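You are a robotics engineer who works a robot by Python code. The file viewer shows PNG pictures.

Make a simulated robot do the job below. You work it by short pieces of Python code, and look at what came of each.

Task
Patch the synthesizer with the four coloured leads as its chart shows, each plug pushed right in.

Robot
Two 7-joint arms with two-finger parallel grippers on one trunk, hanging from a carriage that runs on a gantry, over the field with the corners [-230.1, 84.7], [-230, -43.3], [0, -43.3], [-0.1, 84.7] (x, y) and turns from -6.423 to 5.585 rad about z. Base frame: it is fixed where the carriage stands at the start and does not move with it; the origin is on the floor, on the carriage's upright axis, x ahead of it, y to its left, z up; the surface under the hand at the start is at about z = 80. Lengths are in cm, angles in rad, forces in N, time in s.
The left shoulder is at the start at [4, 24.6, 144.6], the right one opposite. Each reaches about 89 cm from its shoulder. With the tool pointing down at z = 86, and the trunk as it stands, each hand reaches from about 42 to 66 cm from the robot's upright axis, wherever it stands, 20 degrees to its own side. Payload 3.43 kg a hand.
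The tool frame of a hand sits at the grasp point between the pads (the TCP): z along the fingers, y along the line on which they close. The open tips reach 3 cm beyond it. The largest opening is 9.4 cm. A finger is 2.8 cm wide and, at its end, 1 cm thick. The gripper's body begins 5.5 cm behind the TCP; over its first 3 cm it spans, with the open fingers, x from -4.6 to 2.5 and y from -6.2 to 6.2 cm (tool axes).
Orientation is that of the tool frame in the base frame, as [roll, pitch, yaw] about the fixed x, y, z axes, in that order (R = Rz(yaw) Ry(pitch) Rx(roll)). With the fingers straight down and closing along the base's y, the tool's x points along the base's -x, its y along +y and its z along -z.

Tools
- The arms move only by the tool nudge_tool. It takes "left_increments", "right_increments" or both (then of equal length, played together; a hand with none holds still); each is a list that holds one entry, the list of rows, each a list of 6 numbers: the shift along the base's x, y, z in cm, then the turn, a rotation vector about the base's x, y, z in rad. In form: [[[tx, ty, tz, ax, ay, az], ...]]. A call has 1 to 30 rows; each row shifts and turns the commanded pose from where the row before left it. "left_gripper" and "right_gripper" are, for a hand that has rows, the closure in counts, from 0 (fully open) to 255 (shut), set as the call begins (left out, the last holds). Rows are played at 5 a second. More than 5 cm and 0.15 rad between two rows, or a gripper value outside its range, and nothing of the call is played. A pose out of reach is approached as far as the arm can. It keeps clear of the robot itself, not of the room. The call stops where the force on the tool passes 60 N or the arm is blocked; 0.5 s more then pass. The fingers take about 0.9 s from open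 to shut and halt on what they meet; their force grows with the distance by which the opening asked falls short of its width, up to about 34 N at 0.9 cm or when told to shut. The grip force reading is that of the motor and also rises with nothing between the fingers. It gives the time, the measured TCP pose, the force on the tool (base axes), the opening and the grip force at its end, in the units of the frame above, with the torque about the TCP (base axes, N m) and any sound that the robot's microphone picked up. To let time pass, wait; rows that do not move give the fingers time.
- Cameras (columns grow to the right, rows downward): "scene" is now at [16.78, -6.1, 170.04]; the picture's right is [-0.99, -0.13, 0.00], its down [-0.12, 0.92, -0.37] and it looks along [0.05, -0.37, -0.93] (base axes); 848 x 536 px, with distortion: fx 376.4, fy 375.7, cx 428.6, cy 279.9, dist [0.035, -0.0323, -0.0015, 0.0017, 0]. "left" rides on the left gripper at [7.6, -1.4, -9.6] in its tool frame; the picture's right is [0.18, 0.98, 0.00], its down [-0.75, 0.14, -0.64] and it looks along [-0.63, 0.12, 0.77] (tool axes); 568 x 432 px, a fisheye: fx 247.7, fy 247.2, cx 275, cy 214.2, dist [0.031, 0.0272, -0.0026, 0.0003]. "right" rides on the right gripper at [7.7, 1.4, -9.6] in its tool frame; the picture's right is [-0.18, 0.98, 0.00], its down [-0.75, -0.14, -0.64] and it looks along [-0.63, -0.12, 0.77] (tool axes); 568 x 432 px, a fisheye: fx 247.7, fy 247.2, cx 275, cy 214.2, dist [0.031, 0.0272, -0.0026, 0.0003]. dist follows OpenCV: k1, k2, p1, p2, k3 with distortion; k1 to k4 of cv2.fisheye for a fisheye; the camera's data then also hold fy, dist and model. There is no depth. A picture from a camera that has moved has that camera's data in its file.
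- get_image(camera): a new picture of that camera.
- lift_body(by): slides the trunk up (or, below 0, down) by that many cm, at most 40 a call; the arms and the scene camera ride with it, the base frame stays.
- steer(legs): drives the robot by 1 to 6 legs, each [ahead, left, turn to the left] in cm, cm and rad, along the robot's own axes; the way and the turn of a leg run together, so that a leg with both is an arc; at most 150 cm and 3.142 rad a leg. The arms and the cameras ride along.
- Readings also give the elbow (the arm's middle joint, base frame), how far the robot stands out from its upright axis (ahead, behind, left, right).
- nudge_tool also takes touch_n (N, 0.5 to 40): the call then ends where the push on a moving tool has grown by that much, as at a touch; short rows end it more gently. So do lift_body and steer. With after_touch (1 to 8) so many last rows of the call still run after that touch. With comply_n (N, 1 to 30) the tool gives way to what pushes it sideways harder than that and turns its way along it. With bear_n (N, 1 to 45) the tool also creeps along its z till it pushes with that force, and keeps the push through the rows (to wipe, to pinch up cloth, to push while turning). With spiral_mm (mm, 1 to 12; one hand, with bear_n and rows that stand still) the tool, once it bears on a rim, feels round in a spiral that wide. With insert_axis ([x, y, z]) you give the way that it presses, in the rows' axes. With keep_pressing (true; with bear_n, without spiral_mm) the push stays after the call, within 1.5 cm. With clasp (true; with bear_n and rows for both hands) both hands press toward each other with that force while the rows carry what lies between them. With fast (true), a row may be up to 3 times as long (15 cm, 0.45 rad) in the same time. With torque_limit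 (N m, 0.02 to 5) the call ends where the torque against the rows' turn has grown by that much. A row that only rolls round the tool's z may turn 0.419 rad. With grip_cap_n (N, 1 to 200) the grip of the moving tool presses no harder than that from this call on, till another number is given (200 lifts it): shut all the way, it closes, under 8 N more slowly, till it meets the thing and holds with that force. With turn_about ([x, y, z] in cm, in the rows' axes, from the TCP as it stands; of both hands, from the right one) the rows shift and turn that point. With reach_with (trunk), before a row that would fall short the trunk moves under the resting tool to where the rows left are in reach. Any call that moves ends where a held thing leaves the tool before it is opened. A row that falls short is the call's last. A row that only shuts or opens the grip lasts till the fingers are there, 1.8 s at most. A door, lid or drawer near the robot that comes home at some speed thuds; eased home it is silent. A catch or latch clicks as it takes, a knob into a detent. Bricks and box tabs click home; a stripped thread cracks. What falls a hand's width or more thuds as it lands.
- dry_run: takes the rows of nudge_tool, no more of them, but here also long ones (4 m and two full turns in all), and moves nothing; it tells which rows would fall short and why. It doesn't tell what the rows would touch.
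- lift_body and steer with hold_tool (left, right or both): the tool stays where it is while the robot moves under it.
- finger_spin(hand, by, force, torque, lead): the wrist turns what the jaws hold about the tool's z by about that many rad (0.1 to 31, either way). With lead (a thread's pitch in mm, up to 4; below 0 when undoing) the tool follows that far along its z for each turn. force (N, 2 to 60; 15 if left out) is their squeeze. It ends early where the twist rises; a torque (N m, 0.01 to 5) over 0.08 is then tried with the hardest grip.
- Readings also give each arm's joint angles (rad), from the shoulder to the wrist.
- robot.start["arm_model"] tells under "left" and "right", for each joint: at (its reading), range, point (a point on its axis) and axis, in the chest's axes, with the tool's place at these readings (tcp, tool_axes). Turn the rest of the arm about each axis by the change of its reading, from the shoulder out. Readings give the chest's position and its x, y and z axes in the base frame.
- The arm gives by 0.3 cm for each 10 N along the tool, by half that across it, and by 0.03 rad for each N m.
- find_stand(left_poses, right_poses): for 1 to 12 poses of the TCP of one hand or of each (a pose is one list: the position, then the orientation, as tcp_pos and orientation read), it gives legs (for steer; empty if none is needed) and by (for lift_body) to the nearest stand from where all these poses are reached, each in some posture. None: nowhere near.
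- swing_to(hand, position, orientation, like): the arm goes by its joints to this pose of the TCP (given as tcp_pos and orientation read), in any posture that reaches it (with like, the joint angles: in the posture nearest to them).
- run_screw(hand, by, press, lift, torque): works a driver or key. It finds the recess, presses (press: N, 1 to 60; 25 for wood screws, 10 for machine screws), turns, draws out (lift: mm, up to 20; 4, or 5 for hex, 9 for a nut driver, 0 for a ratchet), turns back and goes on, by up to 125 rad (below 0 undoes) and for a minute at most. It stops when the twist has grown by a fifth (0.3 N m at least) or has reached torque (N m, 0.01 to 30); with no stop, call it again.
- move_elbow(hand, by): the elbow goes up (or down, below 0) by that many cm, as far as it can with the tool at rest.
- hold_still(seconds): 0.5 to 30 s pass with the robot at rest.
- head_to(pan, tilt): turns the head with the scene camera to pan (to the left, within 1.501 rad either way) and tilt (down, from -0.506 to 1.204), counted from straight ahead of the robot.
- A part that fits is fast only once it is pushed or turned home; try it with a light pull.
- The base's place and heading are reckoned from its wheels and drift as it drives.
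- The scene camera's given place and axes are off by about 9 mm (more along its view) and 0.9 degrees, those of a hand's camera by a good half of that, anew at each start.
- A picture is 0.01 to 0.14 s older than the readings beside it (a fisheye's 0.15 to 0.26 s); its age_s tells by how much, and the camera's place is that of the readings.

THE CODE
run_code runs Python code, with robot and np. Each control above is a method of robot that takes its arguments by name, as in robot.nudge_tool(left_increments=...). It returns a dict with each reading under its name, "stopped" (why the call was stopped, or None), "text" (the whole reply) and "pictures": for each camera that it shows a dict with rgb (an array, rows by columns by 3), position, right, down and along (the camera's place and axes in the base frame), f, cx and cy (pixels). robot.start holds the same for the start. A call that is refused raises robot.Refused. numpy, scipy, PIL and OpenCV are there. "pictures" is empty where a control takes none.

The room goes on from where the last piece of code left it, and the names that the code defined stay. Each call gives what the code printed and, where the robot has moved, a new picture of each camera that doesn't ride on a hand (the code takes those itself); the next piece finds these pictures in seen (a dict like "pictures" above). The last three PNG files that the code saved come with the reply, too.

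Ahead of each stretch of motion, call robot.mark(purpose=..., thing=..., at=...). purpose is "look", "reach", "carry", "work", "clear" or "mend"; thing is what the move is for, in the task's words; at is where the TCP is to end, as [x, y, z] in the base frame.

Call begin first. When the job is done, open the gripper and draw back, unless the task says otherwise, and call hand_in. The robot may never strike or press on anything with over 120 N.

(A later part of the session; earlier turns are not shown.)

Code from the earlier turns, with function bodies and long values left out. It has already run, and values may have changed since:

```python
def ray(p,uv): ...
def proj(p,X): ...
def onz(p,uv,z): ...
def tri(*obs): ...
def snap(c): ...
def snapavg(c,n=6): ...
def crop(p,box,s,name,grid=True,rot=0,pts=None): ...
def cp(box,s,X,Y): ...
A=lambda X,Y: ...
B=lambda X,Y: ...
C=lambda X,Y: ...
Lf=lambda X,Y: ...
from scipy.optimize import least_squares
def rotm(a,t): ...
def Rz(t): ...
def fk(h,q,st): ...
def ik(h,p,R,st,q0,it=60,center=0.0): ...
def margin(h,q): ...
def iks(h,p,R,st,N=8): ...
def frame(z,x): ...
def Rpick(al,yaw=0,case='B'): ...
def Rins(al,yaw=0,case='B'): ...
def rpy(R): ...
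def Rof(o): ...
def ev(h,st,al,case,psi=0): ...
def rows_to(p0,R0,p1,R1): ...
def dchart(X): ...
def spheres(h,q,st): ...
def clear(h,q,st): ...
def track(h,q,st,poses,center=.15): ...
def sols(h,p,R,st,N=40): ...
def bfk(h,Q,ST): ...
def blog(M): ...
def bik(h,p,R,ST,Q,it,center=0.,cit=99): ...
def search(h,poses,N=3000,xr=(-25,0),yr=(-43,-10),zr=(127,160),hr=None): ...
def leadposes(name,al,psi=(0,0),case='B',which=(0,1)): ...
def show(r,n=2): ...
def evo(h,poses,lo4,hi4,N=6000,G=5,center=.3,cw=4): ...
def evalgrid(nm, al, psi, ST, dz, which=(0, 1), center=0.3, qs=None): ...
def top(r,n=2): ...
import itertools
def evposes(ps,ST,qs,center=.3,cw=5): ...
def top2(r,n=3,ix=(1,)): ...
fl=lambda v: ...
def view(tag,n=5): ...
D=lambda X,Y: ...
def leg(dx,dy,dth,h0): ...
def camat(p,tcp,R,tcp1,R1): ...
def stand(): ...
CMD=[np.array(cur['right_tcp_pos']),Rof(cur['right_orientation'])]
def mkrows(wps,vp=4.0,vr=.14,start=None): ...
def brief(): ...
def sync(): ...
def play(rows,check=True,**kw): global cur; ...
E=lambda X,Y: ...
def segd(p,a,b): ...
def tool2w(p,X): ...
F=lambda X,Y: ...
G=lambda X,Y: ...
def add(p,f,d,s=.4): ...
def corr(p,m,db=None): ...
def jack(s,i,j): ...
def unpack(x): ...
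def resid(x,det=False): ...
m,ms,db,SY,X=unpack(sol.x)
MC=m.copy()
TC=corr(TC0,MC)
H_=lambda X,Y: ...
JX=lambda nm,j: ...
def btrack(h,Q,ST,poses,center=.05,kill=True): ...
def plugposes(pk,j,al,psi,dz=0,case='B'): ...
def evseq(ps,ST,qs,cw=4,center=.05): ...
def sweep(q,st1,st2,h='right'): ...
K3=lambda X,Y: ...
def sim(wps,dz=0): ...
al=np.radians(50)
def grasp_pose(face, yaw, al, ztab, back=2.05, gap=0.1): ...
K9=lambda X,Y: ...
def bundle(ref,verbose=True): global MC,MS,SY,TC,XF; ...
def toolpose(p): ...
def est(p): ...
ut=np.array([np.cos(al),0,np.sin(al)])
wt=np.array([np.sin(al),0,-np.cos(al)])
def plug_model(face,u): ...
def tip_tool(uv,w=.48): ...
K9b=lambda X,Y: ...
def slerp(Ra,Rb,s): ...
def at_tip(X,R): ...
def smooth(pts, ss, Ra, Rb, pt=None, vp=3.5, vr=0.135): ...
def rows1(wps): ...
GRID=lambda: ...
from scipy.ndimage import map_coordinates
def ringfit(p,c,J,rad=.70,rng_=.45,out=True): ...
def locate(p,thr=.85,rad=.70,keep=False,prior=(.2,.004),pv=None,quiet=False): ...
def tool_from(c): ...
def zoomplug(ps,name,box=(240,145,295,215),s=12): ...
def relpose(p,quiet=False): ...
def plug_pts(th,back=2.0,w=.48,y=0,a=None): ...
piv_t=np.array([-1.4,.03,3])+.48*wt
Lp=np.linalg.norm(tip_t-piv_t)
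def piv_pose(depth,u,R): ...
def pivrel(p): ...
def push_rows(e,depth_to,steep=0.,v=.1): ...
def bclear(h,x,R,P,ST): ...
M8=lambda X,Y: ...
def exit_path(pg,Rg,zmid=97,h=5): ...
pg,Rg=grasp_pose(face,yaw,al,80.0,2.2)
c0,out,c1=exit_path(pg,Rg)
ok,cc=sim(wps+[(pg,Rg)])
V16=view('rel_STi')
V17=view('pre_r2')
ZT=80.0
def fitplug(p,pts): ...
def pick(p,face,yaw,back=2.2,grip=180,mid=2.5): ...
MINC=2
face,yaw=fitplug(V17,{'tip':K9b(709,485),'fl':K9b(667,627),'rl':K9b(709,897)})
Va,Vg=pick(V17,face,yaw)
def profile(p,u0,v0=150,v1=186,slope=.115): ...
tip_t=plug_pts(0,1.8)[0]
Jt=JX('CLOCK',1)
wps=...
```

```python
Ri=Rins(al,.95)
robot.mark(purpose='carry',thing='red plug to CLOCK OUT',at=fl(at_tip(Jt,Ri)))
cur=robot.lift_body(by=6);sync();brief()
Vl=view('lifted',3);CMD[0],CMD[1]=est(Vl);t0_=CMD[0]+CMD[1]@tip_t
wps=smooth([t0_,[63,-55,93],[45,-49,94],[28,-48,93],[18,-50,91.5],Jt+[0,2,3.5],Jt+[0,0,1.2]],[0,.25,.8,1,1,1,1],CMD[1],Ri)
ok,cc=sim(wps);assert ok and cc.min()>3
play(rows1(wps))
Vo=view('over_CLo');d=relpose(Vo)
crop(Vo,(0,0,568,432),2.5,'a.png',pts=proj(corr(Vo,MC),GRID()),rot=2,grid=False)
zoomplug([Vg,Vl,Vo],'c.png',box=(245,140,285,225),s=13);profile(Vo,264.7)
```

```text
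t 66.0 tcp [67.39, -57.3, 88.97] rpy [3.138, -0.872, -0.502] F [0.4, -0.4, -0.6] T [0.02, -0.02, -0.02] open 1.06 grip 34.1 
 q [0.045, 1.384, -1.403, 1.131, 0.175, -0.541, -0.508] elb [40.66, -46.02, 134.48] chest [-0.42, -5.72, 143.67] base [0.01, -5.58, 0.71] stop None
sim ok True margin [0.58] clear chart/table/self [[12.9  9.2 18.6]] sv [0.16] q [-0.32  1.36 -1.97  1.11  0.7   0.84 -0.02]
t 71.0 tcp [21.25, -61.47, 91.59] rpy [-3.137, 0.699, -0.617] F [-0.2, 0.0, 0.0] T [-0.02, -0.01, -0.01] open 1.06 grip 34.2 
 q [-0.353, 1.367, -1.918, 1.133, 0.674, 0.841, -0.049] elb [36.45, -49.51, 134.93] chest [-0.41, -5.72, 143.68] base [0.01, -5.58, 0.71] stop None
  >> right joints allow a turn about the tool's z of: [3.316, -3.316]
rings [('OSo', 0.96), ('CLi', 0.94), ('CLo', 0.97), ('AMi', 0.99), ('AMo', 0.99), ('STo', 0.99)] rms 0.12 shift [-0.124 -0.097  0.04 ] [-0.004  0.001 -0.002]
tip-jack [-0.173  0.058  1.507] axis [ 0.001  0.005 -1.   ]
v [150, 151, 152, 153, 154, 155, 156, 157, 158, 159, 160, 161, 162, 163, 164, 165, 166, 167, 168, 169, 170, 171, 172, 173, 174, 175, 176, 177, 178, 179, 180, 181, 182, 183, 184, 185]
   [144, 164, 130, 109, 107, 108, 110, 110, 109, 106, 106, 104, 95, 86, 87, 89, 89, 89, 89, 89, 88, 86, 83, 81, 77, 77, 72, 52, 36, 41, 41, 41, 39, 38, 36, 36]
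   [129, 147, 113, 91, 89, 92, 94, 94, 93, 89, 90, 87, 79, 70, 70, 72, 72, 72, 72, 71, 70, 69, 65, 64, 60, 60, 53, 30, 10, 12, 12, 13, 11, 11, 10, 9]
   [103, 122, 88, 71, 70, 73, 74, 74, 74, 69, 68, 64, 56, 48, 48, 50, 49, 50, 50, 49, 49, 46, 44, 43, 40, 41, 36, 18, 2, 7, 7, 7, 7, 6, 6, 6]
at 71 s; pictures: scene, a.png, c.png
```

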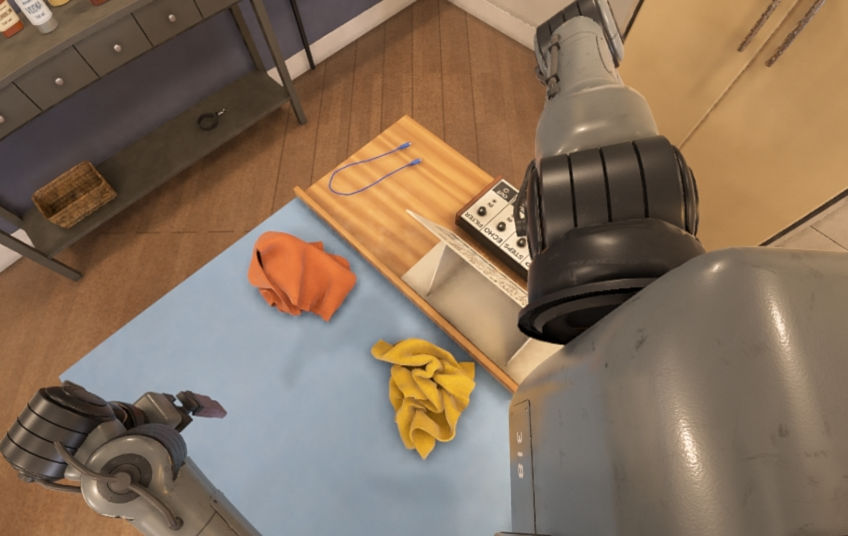

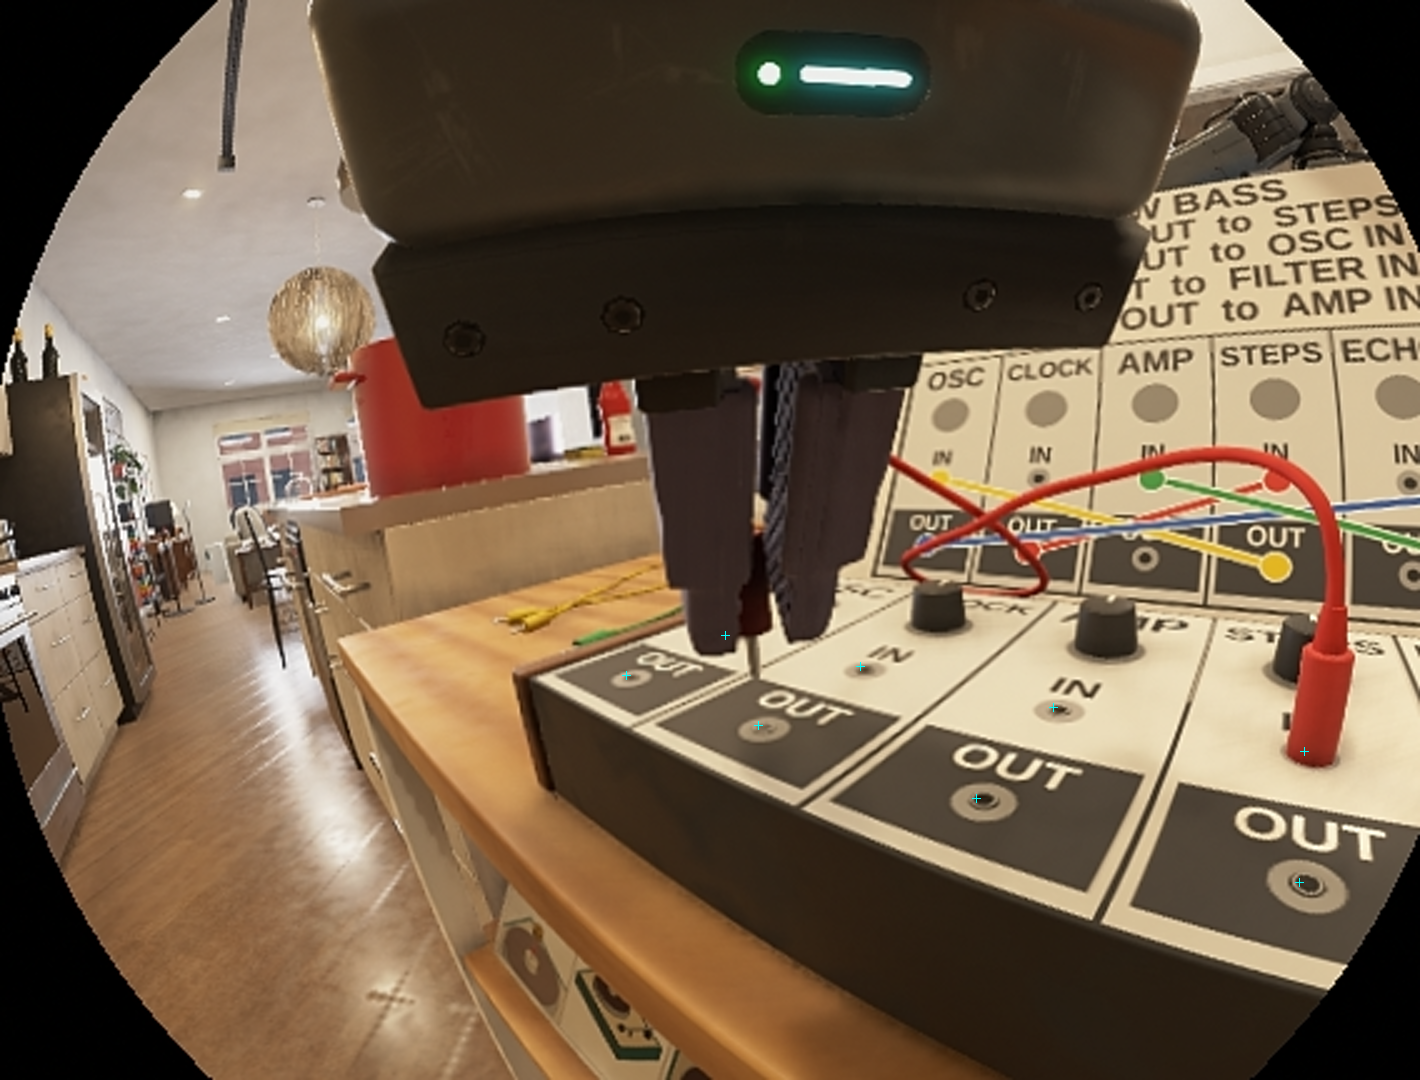

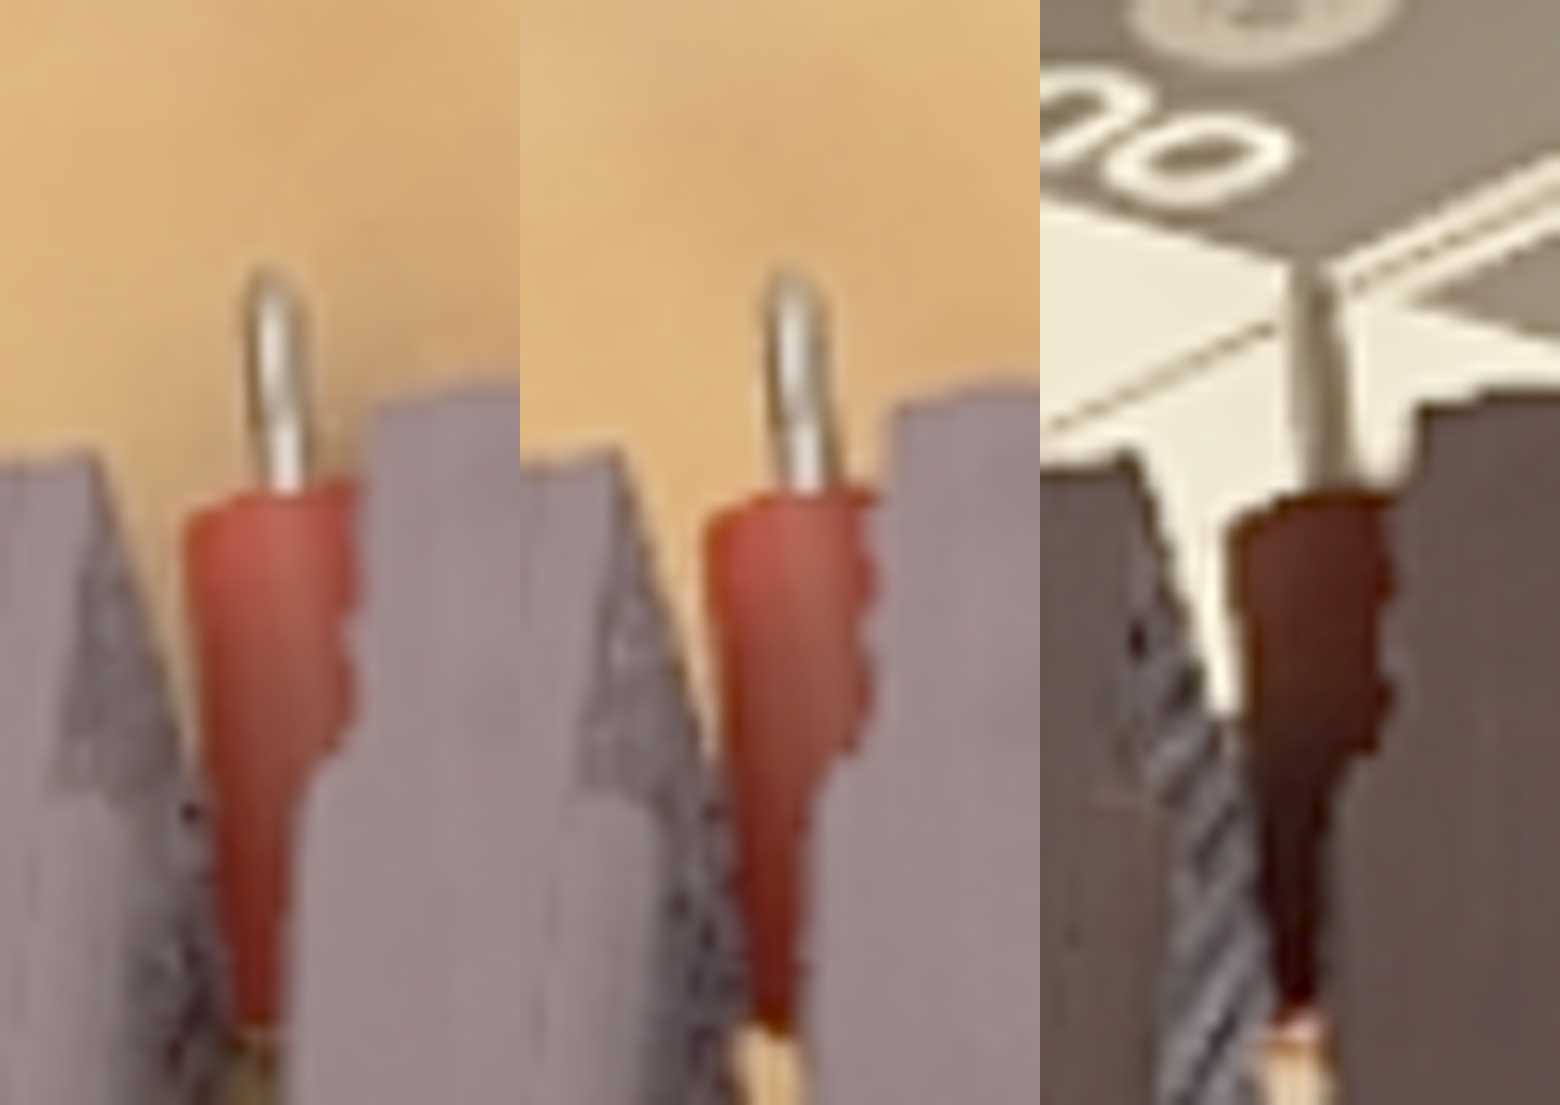

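```python
def setplug(th,back,w=.5,y=0):
    global tip_t,piv_t,Lp,u_t
    tip_t,_,u_t=plug_pts(np.radians(th),back,w,y);Lp=back+1.4;piv_t=tip_t-Lp*u_t;print('model tip px',proj(TC,tip_t),'edge',proj(TC,_)[4])
def start_in(p,depth=.38,tn=4):
    t,R=tool_from(locate(p,rad=.715,quiet=True));d=t+R@tip_t-Jt;uw=R@u_t;P0=CMD[0]-d;print('tip-jack',d,'axis',uw)
    play(mkrows([(P0-.35*uw,CMD[1],.45),(P0+depth*uw,CMD[1],.12)])+[[0]*6],touch_n=tn)
    V=view('start');t,R=tool_from(locate(V,rad=.715,quiet=True));print('tip-jack now',t+R@tip_t-Jt);return V
setplug(0,1.82,.52,0)
robot.mark(purpose='work',thing='red plug into CLOCK OUT',at=fl(at_tip(Jt-[0,0,1.4],Ri)))
Vs=start_in(Vo)
crop(Vs,(210,130,330,230),10,'a.png',rot=2,grid=False)
```

```text
model tip px [265.059 159.851] edge [265.684 176.377]
tip-jack [-0.141  0.035  1.486] axis [ 0.001  0.005 -1.   ]
t 73.2 tcp [21.5, -61.37, 90.0] rpy [-3.137, 0.699, -0.617] F [-1.0, -0.8, -0.3] T [0.0, 0.02, -0.05] open 1.06 grip 33.7 
 q [-0.365, 1.321, -1.89, 1.065, 0.672, 0.86, -0.023] elb [35.71, -49.68, 133.57] chest [-0.41, -5.73, 143.67] base [0.01, -5.58, 0.71] stop stopped in row 9 (right hand): the force on the tool changed by as much as was asked; the commanded pose now lies on the row's line, as far along as the tool got
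  >> right joints allow a turn about the tool's z of: [3.665, -3.491]
  >> stopped in row 9 (right hand): the force on the tool changed by as much as was asked; the commanded pose now lies on the row's line, as far along as the tool got
tip-jack now [ 0.265  0.023 -0.091]
at 73 s; pictures: scene, a.png
```

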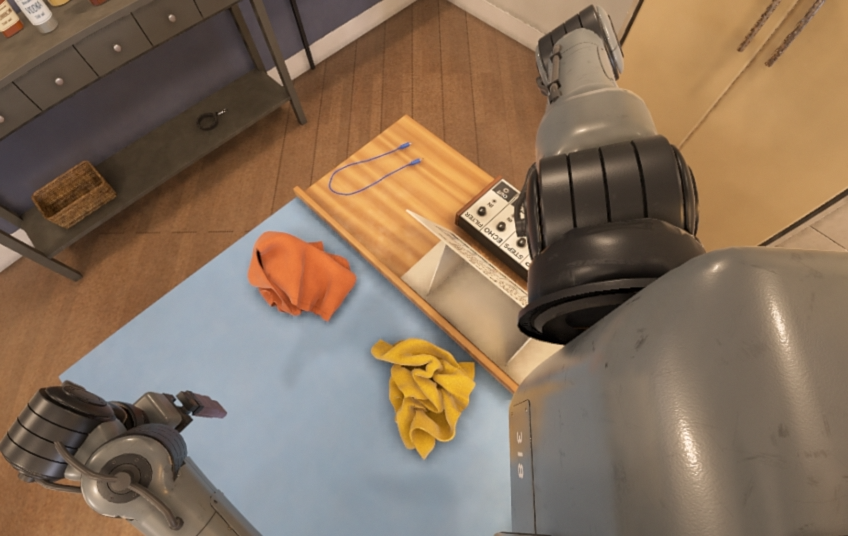

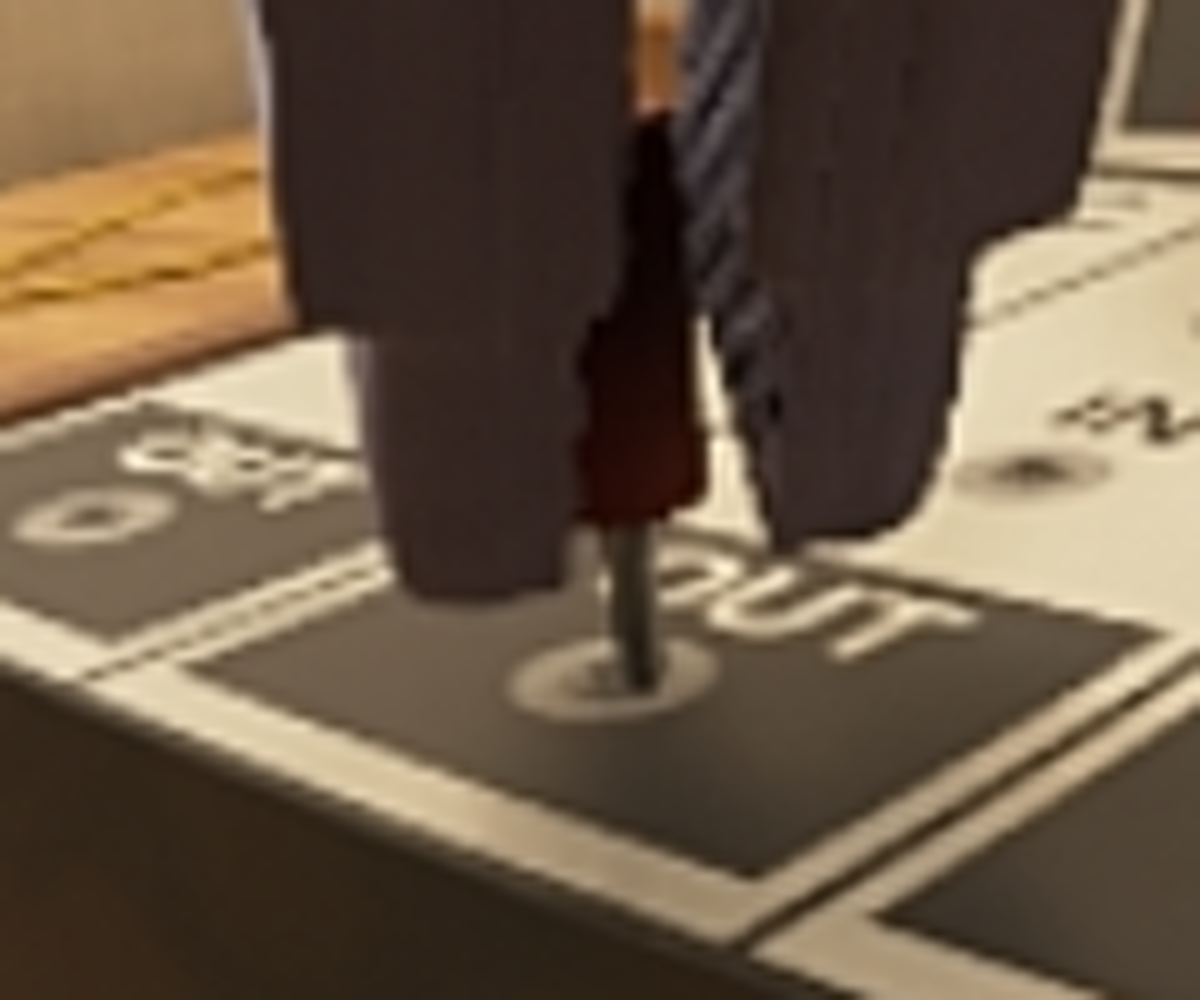

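```python
t,R=tool_from(locate(Vs,rad=.715,quiet=True));d=t+R@tip_t-Jt;P0=CMD[0]-d
play(mkrows([(P0+[0,0,-.02],CMD[1],.14),(P0+[0,0,-.4],CMD[1],.1)])+[[0]*6],touch_n=4)
Vs=view('start');d=relpose(Vs)
crop(Vs,(210,130,330,230),10,'a.png',rot=2,grid=False)
```

```text
t 75.1 tcp [21.3, -61.56, 90.23] rpy [-3.136, 0.699, -0.618] F [0.0, 0.5, 0.3] T [0.02, 0.03, 0.0] open 1.06 grip 34.1 
 q [-0.372, 1.318, -1.887, 1.065, 0.677, 0.857, -0.023] elb [35.53, -49.14, 133.46] chest [-0.41, -5.73, 143.68] base [0.01, -5.58, 0.71] stop stopped in row 7 (right hand): the force on the tool changed by as much as was asked; the commanded pose now lies on the row's line, as far along as the tool got
  >> right joints allow a turn about the tool's z of: [3.665, -3.491]
  >> stopped in row 7 (right hand): the force on the tool changed by as much as was asked; the commanded pose now lies on the row's line, as far along as the tool got
rings [('OSo', 0.93), ('CLi', 0.93), ('AMi', 0.97), ('AMo', 0.99), ('STo', 0.98)] rms 0.1 shift [ 0.057 -0.052  0.058] [-0.001  0.    -0.   ]
tip-jack [ 0.017 -0.047 -0.099] axis [ 0.003  0.004 -1.   ]
at 75 s; pictures: scene, a.png
```

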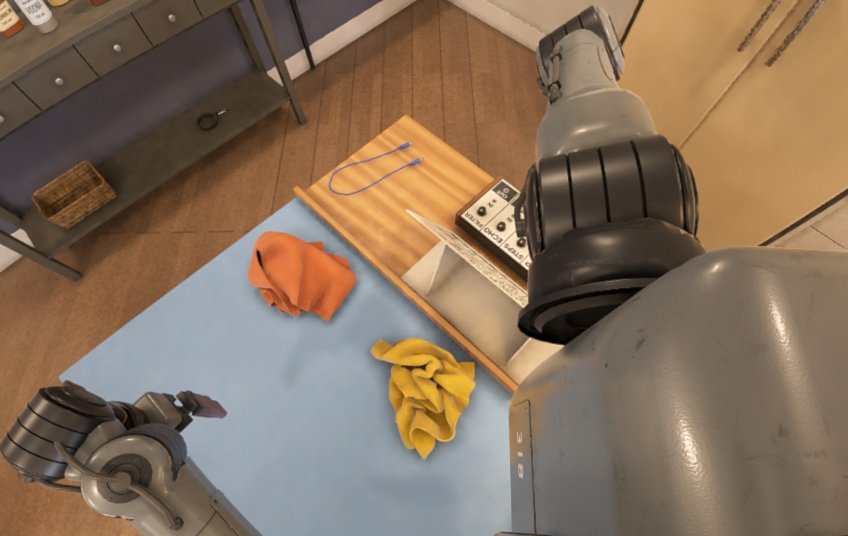

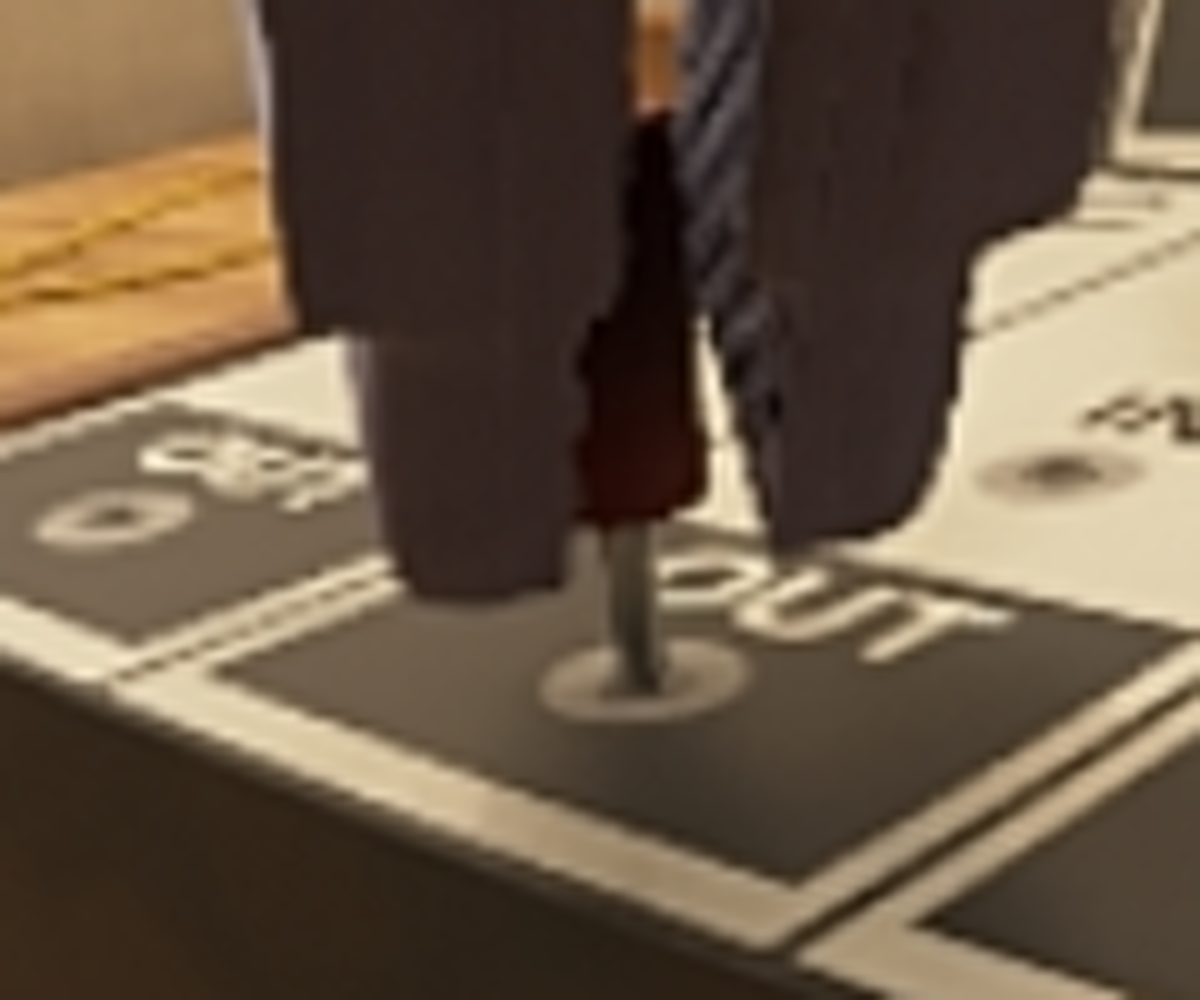

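```python
def from_touch(p,uv,w=.52):
    global tip_t,piv_t,Lp,u_t
    c=locate(p,rad=.715,quiet=True);t,R=tool_from(c);Xt=onz(c,uv,SY[2]);tip_t=R.T@(Xt-t)
    piv_t=np.array([-1.4,tip_t[1],3])+w*wt;e=tip_t-piv_t;Lp=np.linalg.norm(e);u_t=e/Lp;print('tip-jack',Xt-Jt,'L',Lp,'theta',np.degrees(np.arctan2(e@wt,e@ut)),tip_t);return Xt-Jt,R
d,R=from_touch(Vs,(265.1,159.9));P0=CMD[0]-d*.85
play(mkrows([(P0+[0,0,.05],CMD[1],.14),(P0+[0,0,-.4],CMD[1],.1)])+[[0]*6],touch_n=4)
Vs2=view('start');d=relpose(Vs2)
zoomplug([Vs,Vs2],'c.png',box=(245,145,285,190),s=14)
```

```text
tip-jack [ 0.178 -0.203  0.   ] L 3.12836407373609 theta 4.05728471986872 [1.174 0.033 4.914]
t 76.8 tcp [21.08, -61.38, 89.72] rpy [-3.136, 0.699, -0.618] F [0.2, 0.3, 2.9] T [0.05, 0.06, -0.04] open 1.06 grip 34.6 
 q [-0.37, 1.309, -1.885, 1.059, 0.67, 0.855, -0.024] elb [35.31, -49.26, 133.12] chest [-0.4, -5.74, 143.68] base [0.01, -5.58, 0.71] stop None
  >> right joints allow a turn about the tool's z of: [4.538, -3.491]
rings [('OSo', 0.94), ('CLi', 0.91), ('AMi', 0.97), ('AMo', 0.99), ('STo', 0.98)] rms 0.06 shift [ 0.02  -0.085  0.101] [ 0.001 -0.001 -0.002]
tip-jack [ 0.009 -0.032 -0.338] axis [ 0.001  0.006 -1.   ]
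at 77 s; pictures: scene, c.png
```

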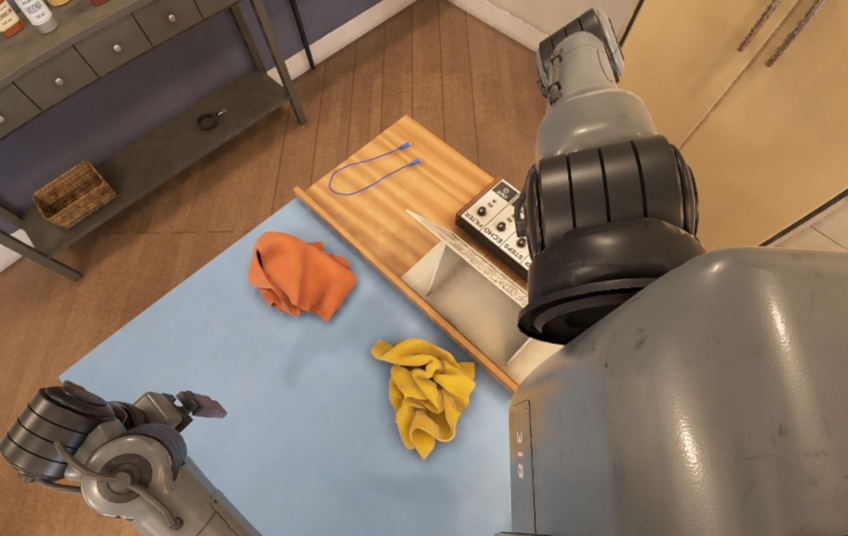

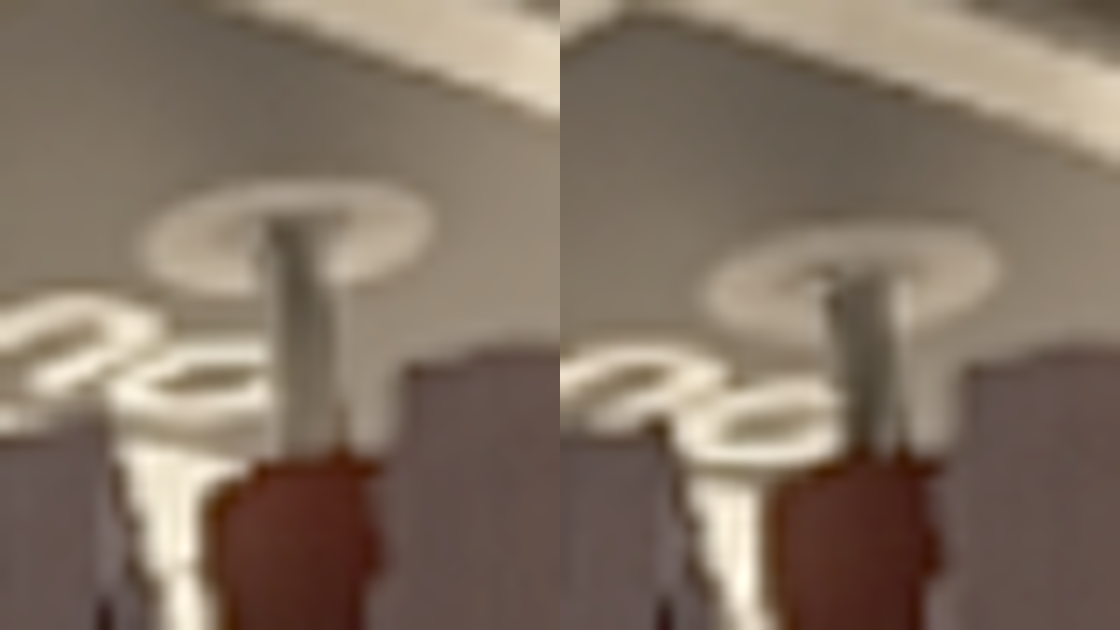

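```python
def push_home(p,steep,extra=.5):
    e,R=pivrel(p)
    w=push_rows(e,Lp-1.4-extra,np.radians(steep));Rf=w[-1][1]
    print('finger corner over the face',((Rf@(np.array([1.4,0,3])-piv_t))[2]+Lp-1.4).round(2))
    play(rows1(w)+[[0]*6]*2,touch_n=16);heard='snap' in cur['text']
    V=view('home');e,R=pivrel(V);print('gap',e[2]-(Lp-1.4));return V,heard
def ease():
    fz=cur.get('right_mean force',cur['right_wrist_force'])[2];up=max(fz,0)/26+.11
    play([[0,0,up/3,0,0,0]]*3+[[0]*6]*2,check=False);print('mean',cur.get('right_mean force'))
    V=view('pull');e,R=pivrel(V);print('gap',e[2]-(Lp-1.4));return V
Vh,heard=push_home(Vs2,12)
if heard: Vh=ease()
crop(Vh,(210,130,330,230),10,'a.png',rot=2,grid=False)
```

```text
pivot-jack [-0.175  0.079  2.783]
finger corner over the face 0.3
t 80.6 tcp [20.9, -61.14, 89.13] rpy [-3.133, 0.505, -0.619] F [-0.1, 2.9, 16.2] T [0.32, 0.34, -0.03] open 1.06 grip 33.6 
 q [-0.354, 1.374, -1.911, 1.244, 0.639, 0.571, -0.119] elb [36.57, -49.72, 135.17] chest [-0.38, -5.77, 143.68] base [0.01, -5.58, 0.71] stop None
  >> right joints allow a turn about the tool's z of: [3.316, -2.967]
  >> heard: snap
pivot-jack [-0.162  0.055  1.685]
gap -0.04304224600837081
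t 81.7 tcp [20.82, -61.01, 89.21] rpy [-3.136, 0.486, -0.618] F [-0.7, -1.2, -3.3] T [-0.07, -0.01, 0.08] open 1.06 grip 33.9 
 q [-0.349, 1.386, -1.913, 1.271, 0.625, 0.541, -0.136] elb [36.7, -49.5, 135.47] chest [-0.43, -5.74, 143.66] base [0.01, -5.58, 0.71] stop None
  >> right joints allow a turn about the tool's z of: [3.316, -2.967]
mean [-0.91, -2.06, -3.47]
pivot-jack [-0.164  0.076  1.699]
gap -0.02886489804730452
at 82 s; pictures: scene, a.png
```

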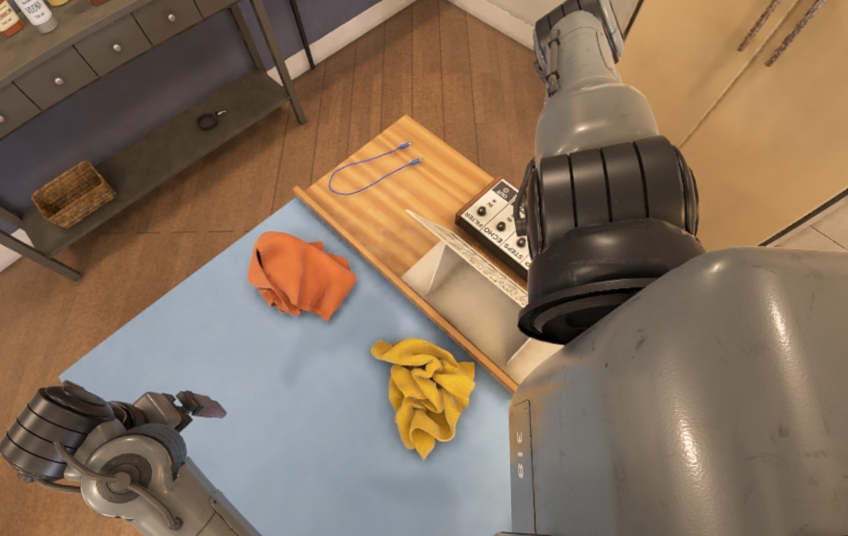

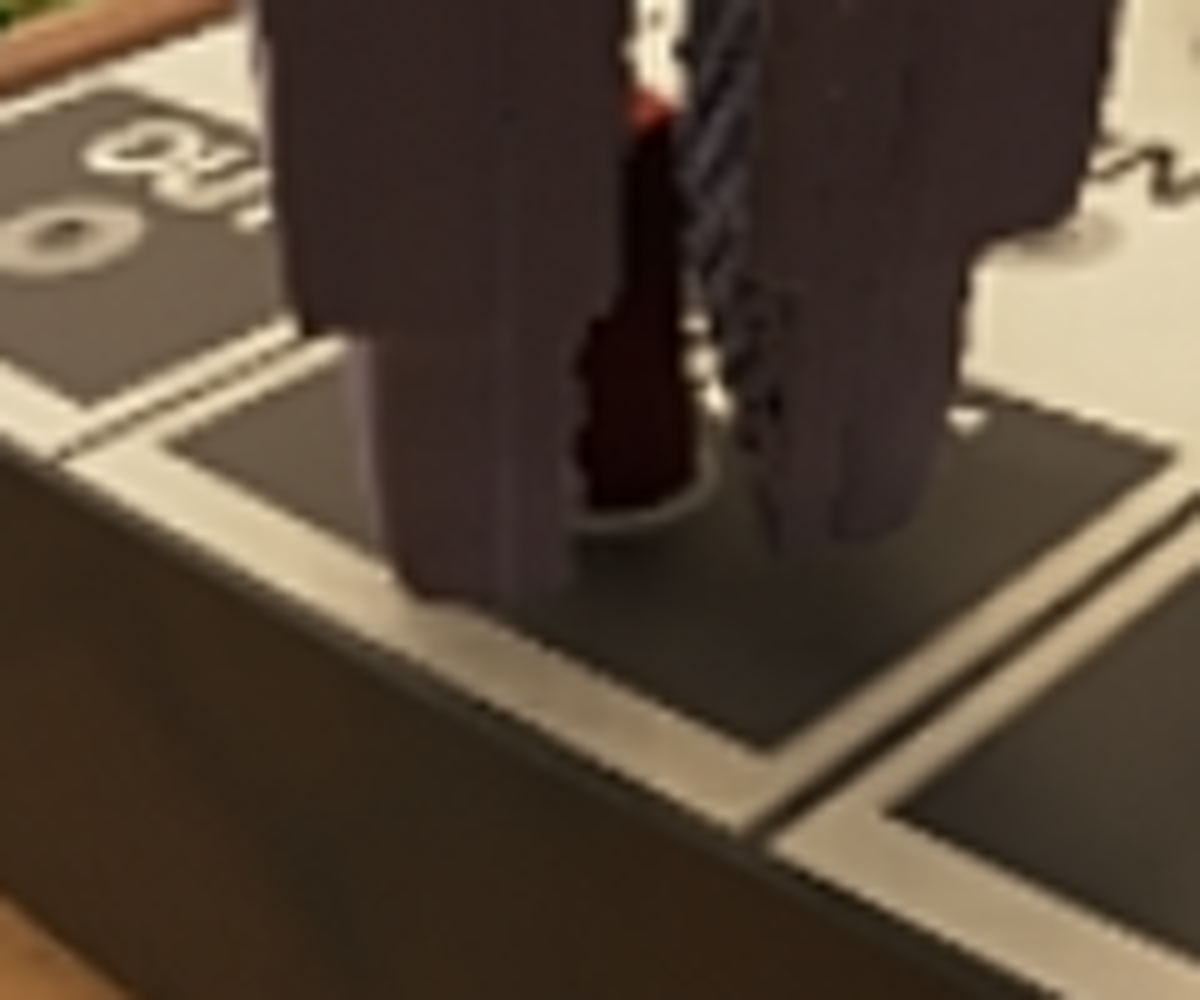

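```python
def plugposes(pk,j,al,psi,dz=0,case='B'):
    R=Rpick(al,pk[2],case);p=np.r_[pk[:2],81.15]-3*R[:,2];ps=[(p+[0,0,5],R),(p,R,0),(p+[0,-2,max(8,dz)],R,max(dz,0))]
    R=Rins(al,psi,case);p=j+[0,0,1.3]-3*R[:,2];ps+=[(p+[0,0,max(7,-dz+2)],R,max(dz,0)),(p,R,dz),(p+[0,-2,max(8,-dz)],R,0 if dz<0 else dz)]
    return ps
qn=np.array(cur['right_joint angles'])
G4=np.array(list(itertools.product([-.4,-6,-12,-18],[-6,-2,3],range(142,161,3),np.arange(0,1.25,.15))),float)
g1=(0,-49.5,.06);g2=(-6,-51,-.3);y1=(-14.2,-51.4,.38);y2=(-17,-51,-.8)
RES={}
for nm,pk,j,psis in [('g1',g1,JX('AMP',0),[-.3,.3,.9]),('g2',g2,JX('FILTER',1),[-.9,-.5,.3,1.]),('y1',y1,JX('OSC',0),[-1.5,-.8,.2]),('y2',y2,JX('STEPS',1),[-.8,0,.9])]:
  for psi in psis:
    for dz in [0,-8]:
        r=evseq(plugposes(pk,j,al,psi,dz),G4,qn,cw=1.0 if nm[0]=='g' else 3);RES[nm,psi,dz]=r
        print(nm,psi,dz);top2(r,2,(1,4))
```

```text
g1 -0.3 0
     0.56 [ -0.4  -2.  154.    0.2] 0.5 [1. 6. 4.] 0.15 [-0.2  0.7 -1.5  1.3  0.5 -1.4 -0.3] [-0.   1.1 -1.1  0.7 -0.3  1.   0.2]
     0.56 [ -0.4  -6.  154.    0.2] 0.4 [1. 6. 3.] 0.14 [-0.2  0.7 -1.6  1.3  0.6 -1.4 -0.4] [-0.1  1.1 -0.9  0.9 -0.4  0.8  0.1]
g1 -0.3 -8
     0.56 [ -0.4   3.  151.    0.2] 0.57 [1. 6. 6.] 0.15 [-0.3  0.9 -1.5  1.4  0.4 -1.3 -0.2] [-0.2  1.4 -1.2  1.   0.1  1.   0.5]
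     0.56 [ -0.4  -2.  154.    0.2] 0.5 [1. 6. 4.] 0.15 [-0.2  0.7 -1.5  1.3  0.5 -1.4 -0.3] [-0.3  1.4 -1.   1.2 -0.   0.9  0.4]
g1 0.3 0
     0.56 [ -0.4  -2.  151.    0.4] 0.5 [1. 6. 6.] 0.15 [-0.5  0.7 -1.4  1.3  0.3 -1.4  0.1] [-0.2  1.1 -1.4  0.6  0.4  1.2  0.4]
     0.56 [ -0.4  -6.  154.    0.4] 0.47 [1. 6. 5.] 0.18 [-0.4  0.6 -1.4  1.2  0.2 -1.4  0.1] [-0.2  1.1 -1.4  0.7  0.2  1.1  0.2]
g1 0.3 -8
     0.56 [ -0.4  -2.  151.    0.4] 0.5 [1. 6. 6.] 0.15 [-0.5  0.7 -1.4  1.3  0.3 -1.4  0.1] [-0.3  1.4 -1.5  1.   0.6  1.   0.4]
     0.56 [ -0.4  -6.  154.    0.4] 0.47 [1. 6. 5.] 0.17 [-0.4  0.6 -1.4  1.2  0.2 -1.4  0.1] [-0.3  1.4 -1.4  1.1  0.3  0.9  0.3]
g1 0.9 0
     0.53 [ -0.4  -6.  148.    0.6] 0.4 [1. 5. 5.] 0.13 [-0.6  0.7 -1.3  1.4  0.4 -1.5  0.1] [-0.1  1.3 -1.6  1.1 -0.2  0.9 -0.4]
     0.51 [ -0.4  -6.  151.    0.4] 0.41 [1. 5. 4.] 0.13 [-0.4  0.7 -1.4  1.4  0.4 -1.5  0. ] [ 0.1  1.1 -1.4  0.8 -1.   0.8 -1. ]
g1 0.9 -8
     0.56 [ -0.4  -6.  154.    0.4] 0.47 [1. 5. 5.] 0.16 [-0.4  0.6 -1.4  1.2  0.2 -1.4  0.1] [ 0.   1.4 -1.3  1.1 -0.8  0.8 -0.9]
     0.54 [ -0.4  -6.  151.    0.4] 0.41 [1. 5. 4.] 0.13 [-0.4  0.7 -1.4  1.4  0.4 -1.5  0. ] [-0.1  1.5 -1.1  1.2 -0.8  0.8 -0.8]
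g2 -0.9 0
     0.59 [ -0.4  -6.  151.    0.2] 0.46 [1. 6. 9.] 0.15 [-0.4  0.8 -1.1  1.4 -0.5 -1.4  0.6] [ 0.1  1.  -0.7  0.7 -0.4  0.6  0.6]
     0.36 [ -0.4  -6.  148.    0.2] 0.14 [1. 6. 8.] 0.13 [-0.5  0.8 -1.   1.6 -0.5 -1.5  0.6] [-0.   1.1 -0.5  0.9 -0.5  0.5  0.6]
g2 -0.9 -8
     0.69 [ -0.4  -6.  154.    0.2] 0.52 [1. 6. 9.] 0.17 [-0.3  0.7 -1.2  1.3 -0.4 -1.4  0.6] [-0.1  1.2 -0.7  1.  -0.3  0.6  0.8]
     0.66 [ -0.4  -6.  157.    0.2] 0.58 [ 1.  6. 10.] 0.17 [-0.3  0.6 -1.3  1.1 -0.4 -1.3  0.5] [ 0.1  1.1 -0.8  0.9 -0.3  0.6  0.7]
g2 -0.5 0
     0.27 [ -0.4  -6.  148.    0.2] 0.2 [1. 7. 8.] 0.07 [-0.5  0.8 -1.   1.6 -0.5 -1.5  0.6] [ 0.6  0.9 -1.4  0.2 -0.5  1.1  0.3]
     -0.38 [ -0.4  -6.  145.    0.3] 0.18 [-0.  7. 10.] 0.07 [-0.6  0.8 -0.9  1.6 -0.6 -1.5  0.8] [-0.   1.2 -0.8  0.8 -0.4  0.9  0.5]
g2 -0.5 -8
     0.35 [ -0.4  -6.  151.    0.2] 0.41 [1. 7. 9.] 0.09 [-0.4  0.8 -1.1  1.4 -0.5 -1.4  0.6] [ 0.5  1.1 -1.   0.6 -0.9  0.8  0.1]
     0.28 [ -0.4  -6.  154.    0.2] 0.24 [1. 7. 9.] 0.07 [-0.3  0.7 -1.2  1.3 -0.4 -1.4  0.6] [ 0.5  1.  -1.3  0.4 -0.7  1.   0.2]
g2 0.3 0
g2 0.3 -8
     -2.96 [ -0.4  -6.  145.    0.6] 0.19 [-3.  7. 16.] 0.05 [-0.7  0.7 -1.   1.5 -0.6 -1.3  1.1] [-0.3  1.2 -1.1  0.4  0.7  1.5  0.8]
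g2 1.0 0
g2 1.0 -8
     -3.87 [ -0.4  -6.  145.    0.8] 0.17 [-4.  7. 16.] 0.01 [-0.7  0.6 -1.1  1.5 -0.6 -1.2  1.2] [-0.   1.4 -1.7  0.6  0.1  1.5 -0.2]
y1 -1.5 0
     1.14 [-18.   3. 157.   0.] 0.47 [11.  7. 12.] 0.28 [-0.1  0.7 -1.7  0.9  0.7 -1.  -0.7] [-0.1  1.  -1.   1.   0.3  0.2  1.3]
     1.12 [-18.    3.  157.    0.2] 0.52 [11.  7. 10.] 0.28 [-0.2  0.7 -1.7  0.9  0.7 -1.1 -0.5] [-0.3  1.  -1.1  0.9  0.5  0.2  1.5]
y1 -1.5 -8
     1.13 [-18.    3.  157.    0.3] 0.58 [11.  7.  9.] 0.28 [-0.3  0.6 -1.6  0.9  0.6 -1.1 -0.3] [-0.5  1.3 -1.2  1.3  0.9 -0.   1.7]
     1.12 [-18.   3. 157.   0.] 0.47 [11.  7. 12.] 0.28 [-0.1  0.7 -1.7  0.9  0.7 -1.  -0.7] [-0.2  1.3 -1.1  1.3  0.4  0.1  1.4]
y1 -0.8 0
     0.84 [-18.   -6.  160.    0.2] 0.41 [15.  7.  8.] 0.21 [-0.2  0.5 -1.7  0.8  0.7 -1.1 -0.6] [-0.1  0.9 -1.   0.7  0.1  0.7  0.8]
     0.83 [-18.   -2.  157.    0.2] 0.33 [15.  7.  9.] 0.21 [-0.2  0.6 -1.7  0.9  0.8 -1.2 -0.6] [-0.1  1.  -1.1  0.7  0.3  0.7  0.9]
y1 -0.8 -8
     1.02 [-18.   -2.  160.    0.2] 0.52 [15.  7.  9.] 0.26 [-0.2  0.5 -1.6  0.7  0.6 -1.1 -0.5] [-0.2  1.2 -1.1  1.   0.3  0.6  1. ]
     1.02 [-18.   -6.  160.    0.2] 0.41 [15.  7.  8.] 0.26 [-0.2  0.5 -1.7  0.8  0.7 -1.1 -0.6] [-0.3  1.2 -1.   1.2  0.3  0.5  0.9]
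y1 0.2 0
     0.52 [-18.   -6.  154.    0.4] 0.21 [14.  7.  4.] 0.17 [-0.4  0.5 -1.6  1.   0.9 -1.3 -0.5] [-0.1  1.1 -1.4  0.6  0.1  1.1  0.3]
     0.52 [-12.   -6.  157.    0.3] 0.21 [14.  7.  7.] 0.14 [-0.4  0.4 -1.6  0.8  0.8 -1.2 -0.5] [ 0.1  1.  -1.5  0.6 -0.2  1.1 -0. ]
y1 0.2 -8
     0.92 [-12.   -6.  157.    0.4] 0.39 [14.  7.  6.] 0.23 [-0.5  0.3 -1.6  0.7  0.7 -1.2 -0.3] [-0.3  1.3 -1.4  1.   0.5  0.9  0.4]
     0.9 [-18.   -6.  157.    0.4] 0.51 [14.  7.  5.] 0.23 [-0.4  0.5 -1.6  0.9  0.7 -1.2 -0.3] [-0.2  1.3 -1.3  0.9  0.2  1.   0.3]
y2 -0.8 0
     0.86 [ -0.4  -6.  154.    0.2] 0.49 [ 3.  7. 20.] 0.25 [-0.3  0.7 -1.3  1.1 -0.8 -0.9  1.3] [-0.1  1.1 -1.2  0.8  0.3  0.7  1. ]
     0.86 [ -0.4  -2.  151.    0. ] 0.39 [ 3.  7. 20.] 0.21 [-0.2  0.9 -1.4  1.3 -0.9 -0.9  1.3] [ 0.2  1.1 -1.2  0.8 -0.1  0.8  0.7]
y2 -0.8 -8
     1.03 [ -0.4  -6.  157.    0. ] 0.45 [ 4.  7. 19.] 0.26 [-0.2  0.6 -1.3  1.  -0.8 -1.   1.1] [ 0.1  1.2 -1.1  1.1 -0.1  0.6  0.7]
     0.98 [ -0.4  -6.  157.    0.2] 0.57 [ 3.  7. 20.] 0.3 [-0.2  0.6 -1.3  0.9 -0.7 -0.8  1.2] [-0.1  1.3 -1.2  1.1  0.4  0.6  1. ]
y2 0 0
     0.47 [ -0.4  -6.  151.    0.3] 0.45 [ 1.  7. 20.] 0.12 [-0.4  0.7 -1.3  1.2 -0.8 -0.8  1.5] [ 0.1  1.1 -1.4  0.5 -0.1  1.2  0.2]
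     0.36 [ -0.4  -6.  148.    0.3] 0.54 [ 1.  7. 20.] 0.11 [-0.4  0.8 -1.4  1.4 -0.9 -0.9  1.6] [ 0.1  1.2 -1.4  0.7 -0.2  1.1  0.2]
y2 0 -8
     0.6 [ -0.4  -6.  154.    0.3] 0.63 [ 2.  7. 20.] 0.18 [-0.3  0.6 -1.3  1.1 -0.7 -0.8  1.4] [ 0.   1.3 -1.4  0.9 -0.1  1.1  0.3]
     0.49 [ -0.4  -6.  151.    0.3] 0.59 [ 1.  7. 20.] 0.15 [-0.4  0.7 -1.3  1.2 -0.8 -0.8  1.5] [-0.   1.4 -1.3  1.  -0.1  1.1  0.3]
y2 0.9 0
     0.22 [ -0.4  -6.  148.    0.4] 0.1 [ 1.  7. 20.] 0.06 [-0.4  0.7 -1.4  1.3 -0.7 -0.8  1.6] [ 0.4  1.  -2.   0.3 -0.8  1.3 -0.9]
     0.14 [ -0.4  -6.  151.    0.6] 0.23 [ 0.  7. 20.] 0.04 [-0.5  0.6 -1.4  1.1 -0.6 -0.7  1.6] [-0.   1.  -1.7  0.3  0.   1.4 -0.3]
y2 0.9 -8
     0.39 [ -0.4  -6.  154.    0.4] 0.31 [ 1.  7. 20.] 0.1 [-0.4  0.6 -1.3  1.  -0.7 -0.7  1.5] [ 0.4  1.  -1.9  0.4 -1.   1.2 -1.1]
     0.29 [ -0.4  -2.  151.    0.4] 0.24 [ 1.  7. 20.] 0.08 [-0.4  0.7 -1.4  1.1 -0.6 -0.7  1.5] [ 0.4  1.1 -2.1  0.4 -0.8  1.4 -1. ]
at 82 s; pictures: none, as the robot has not moved
```

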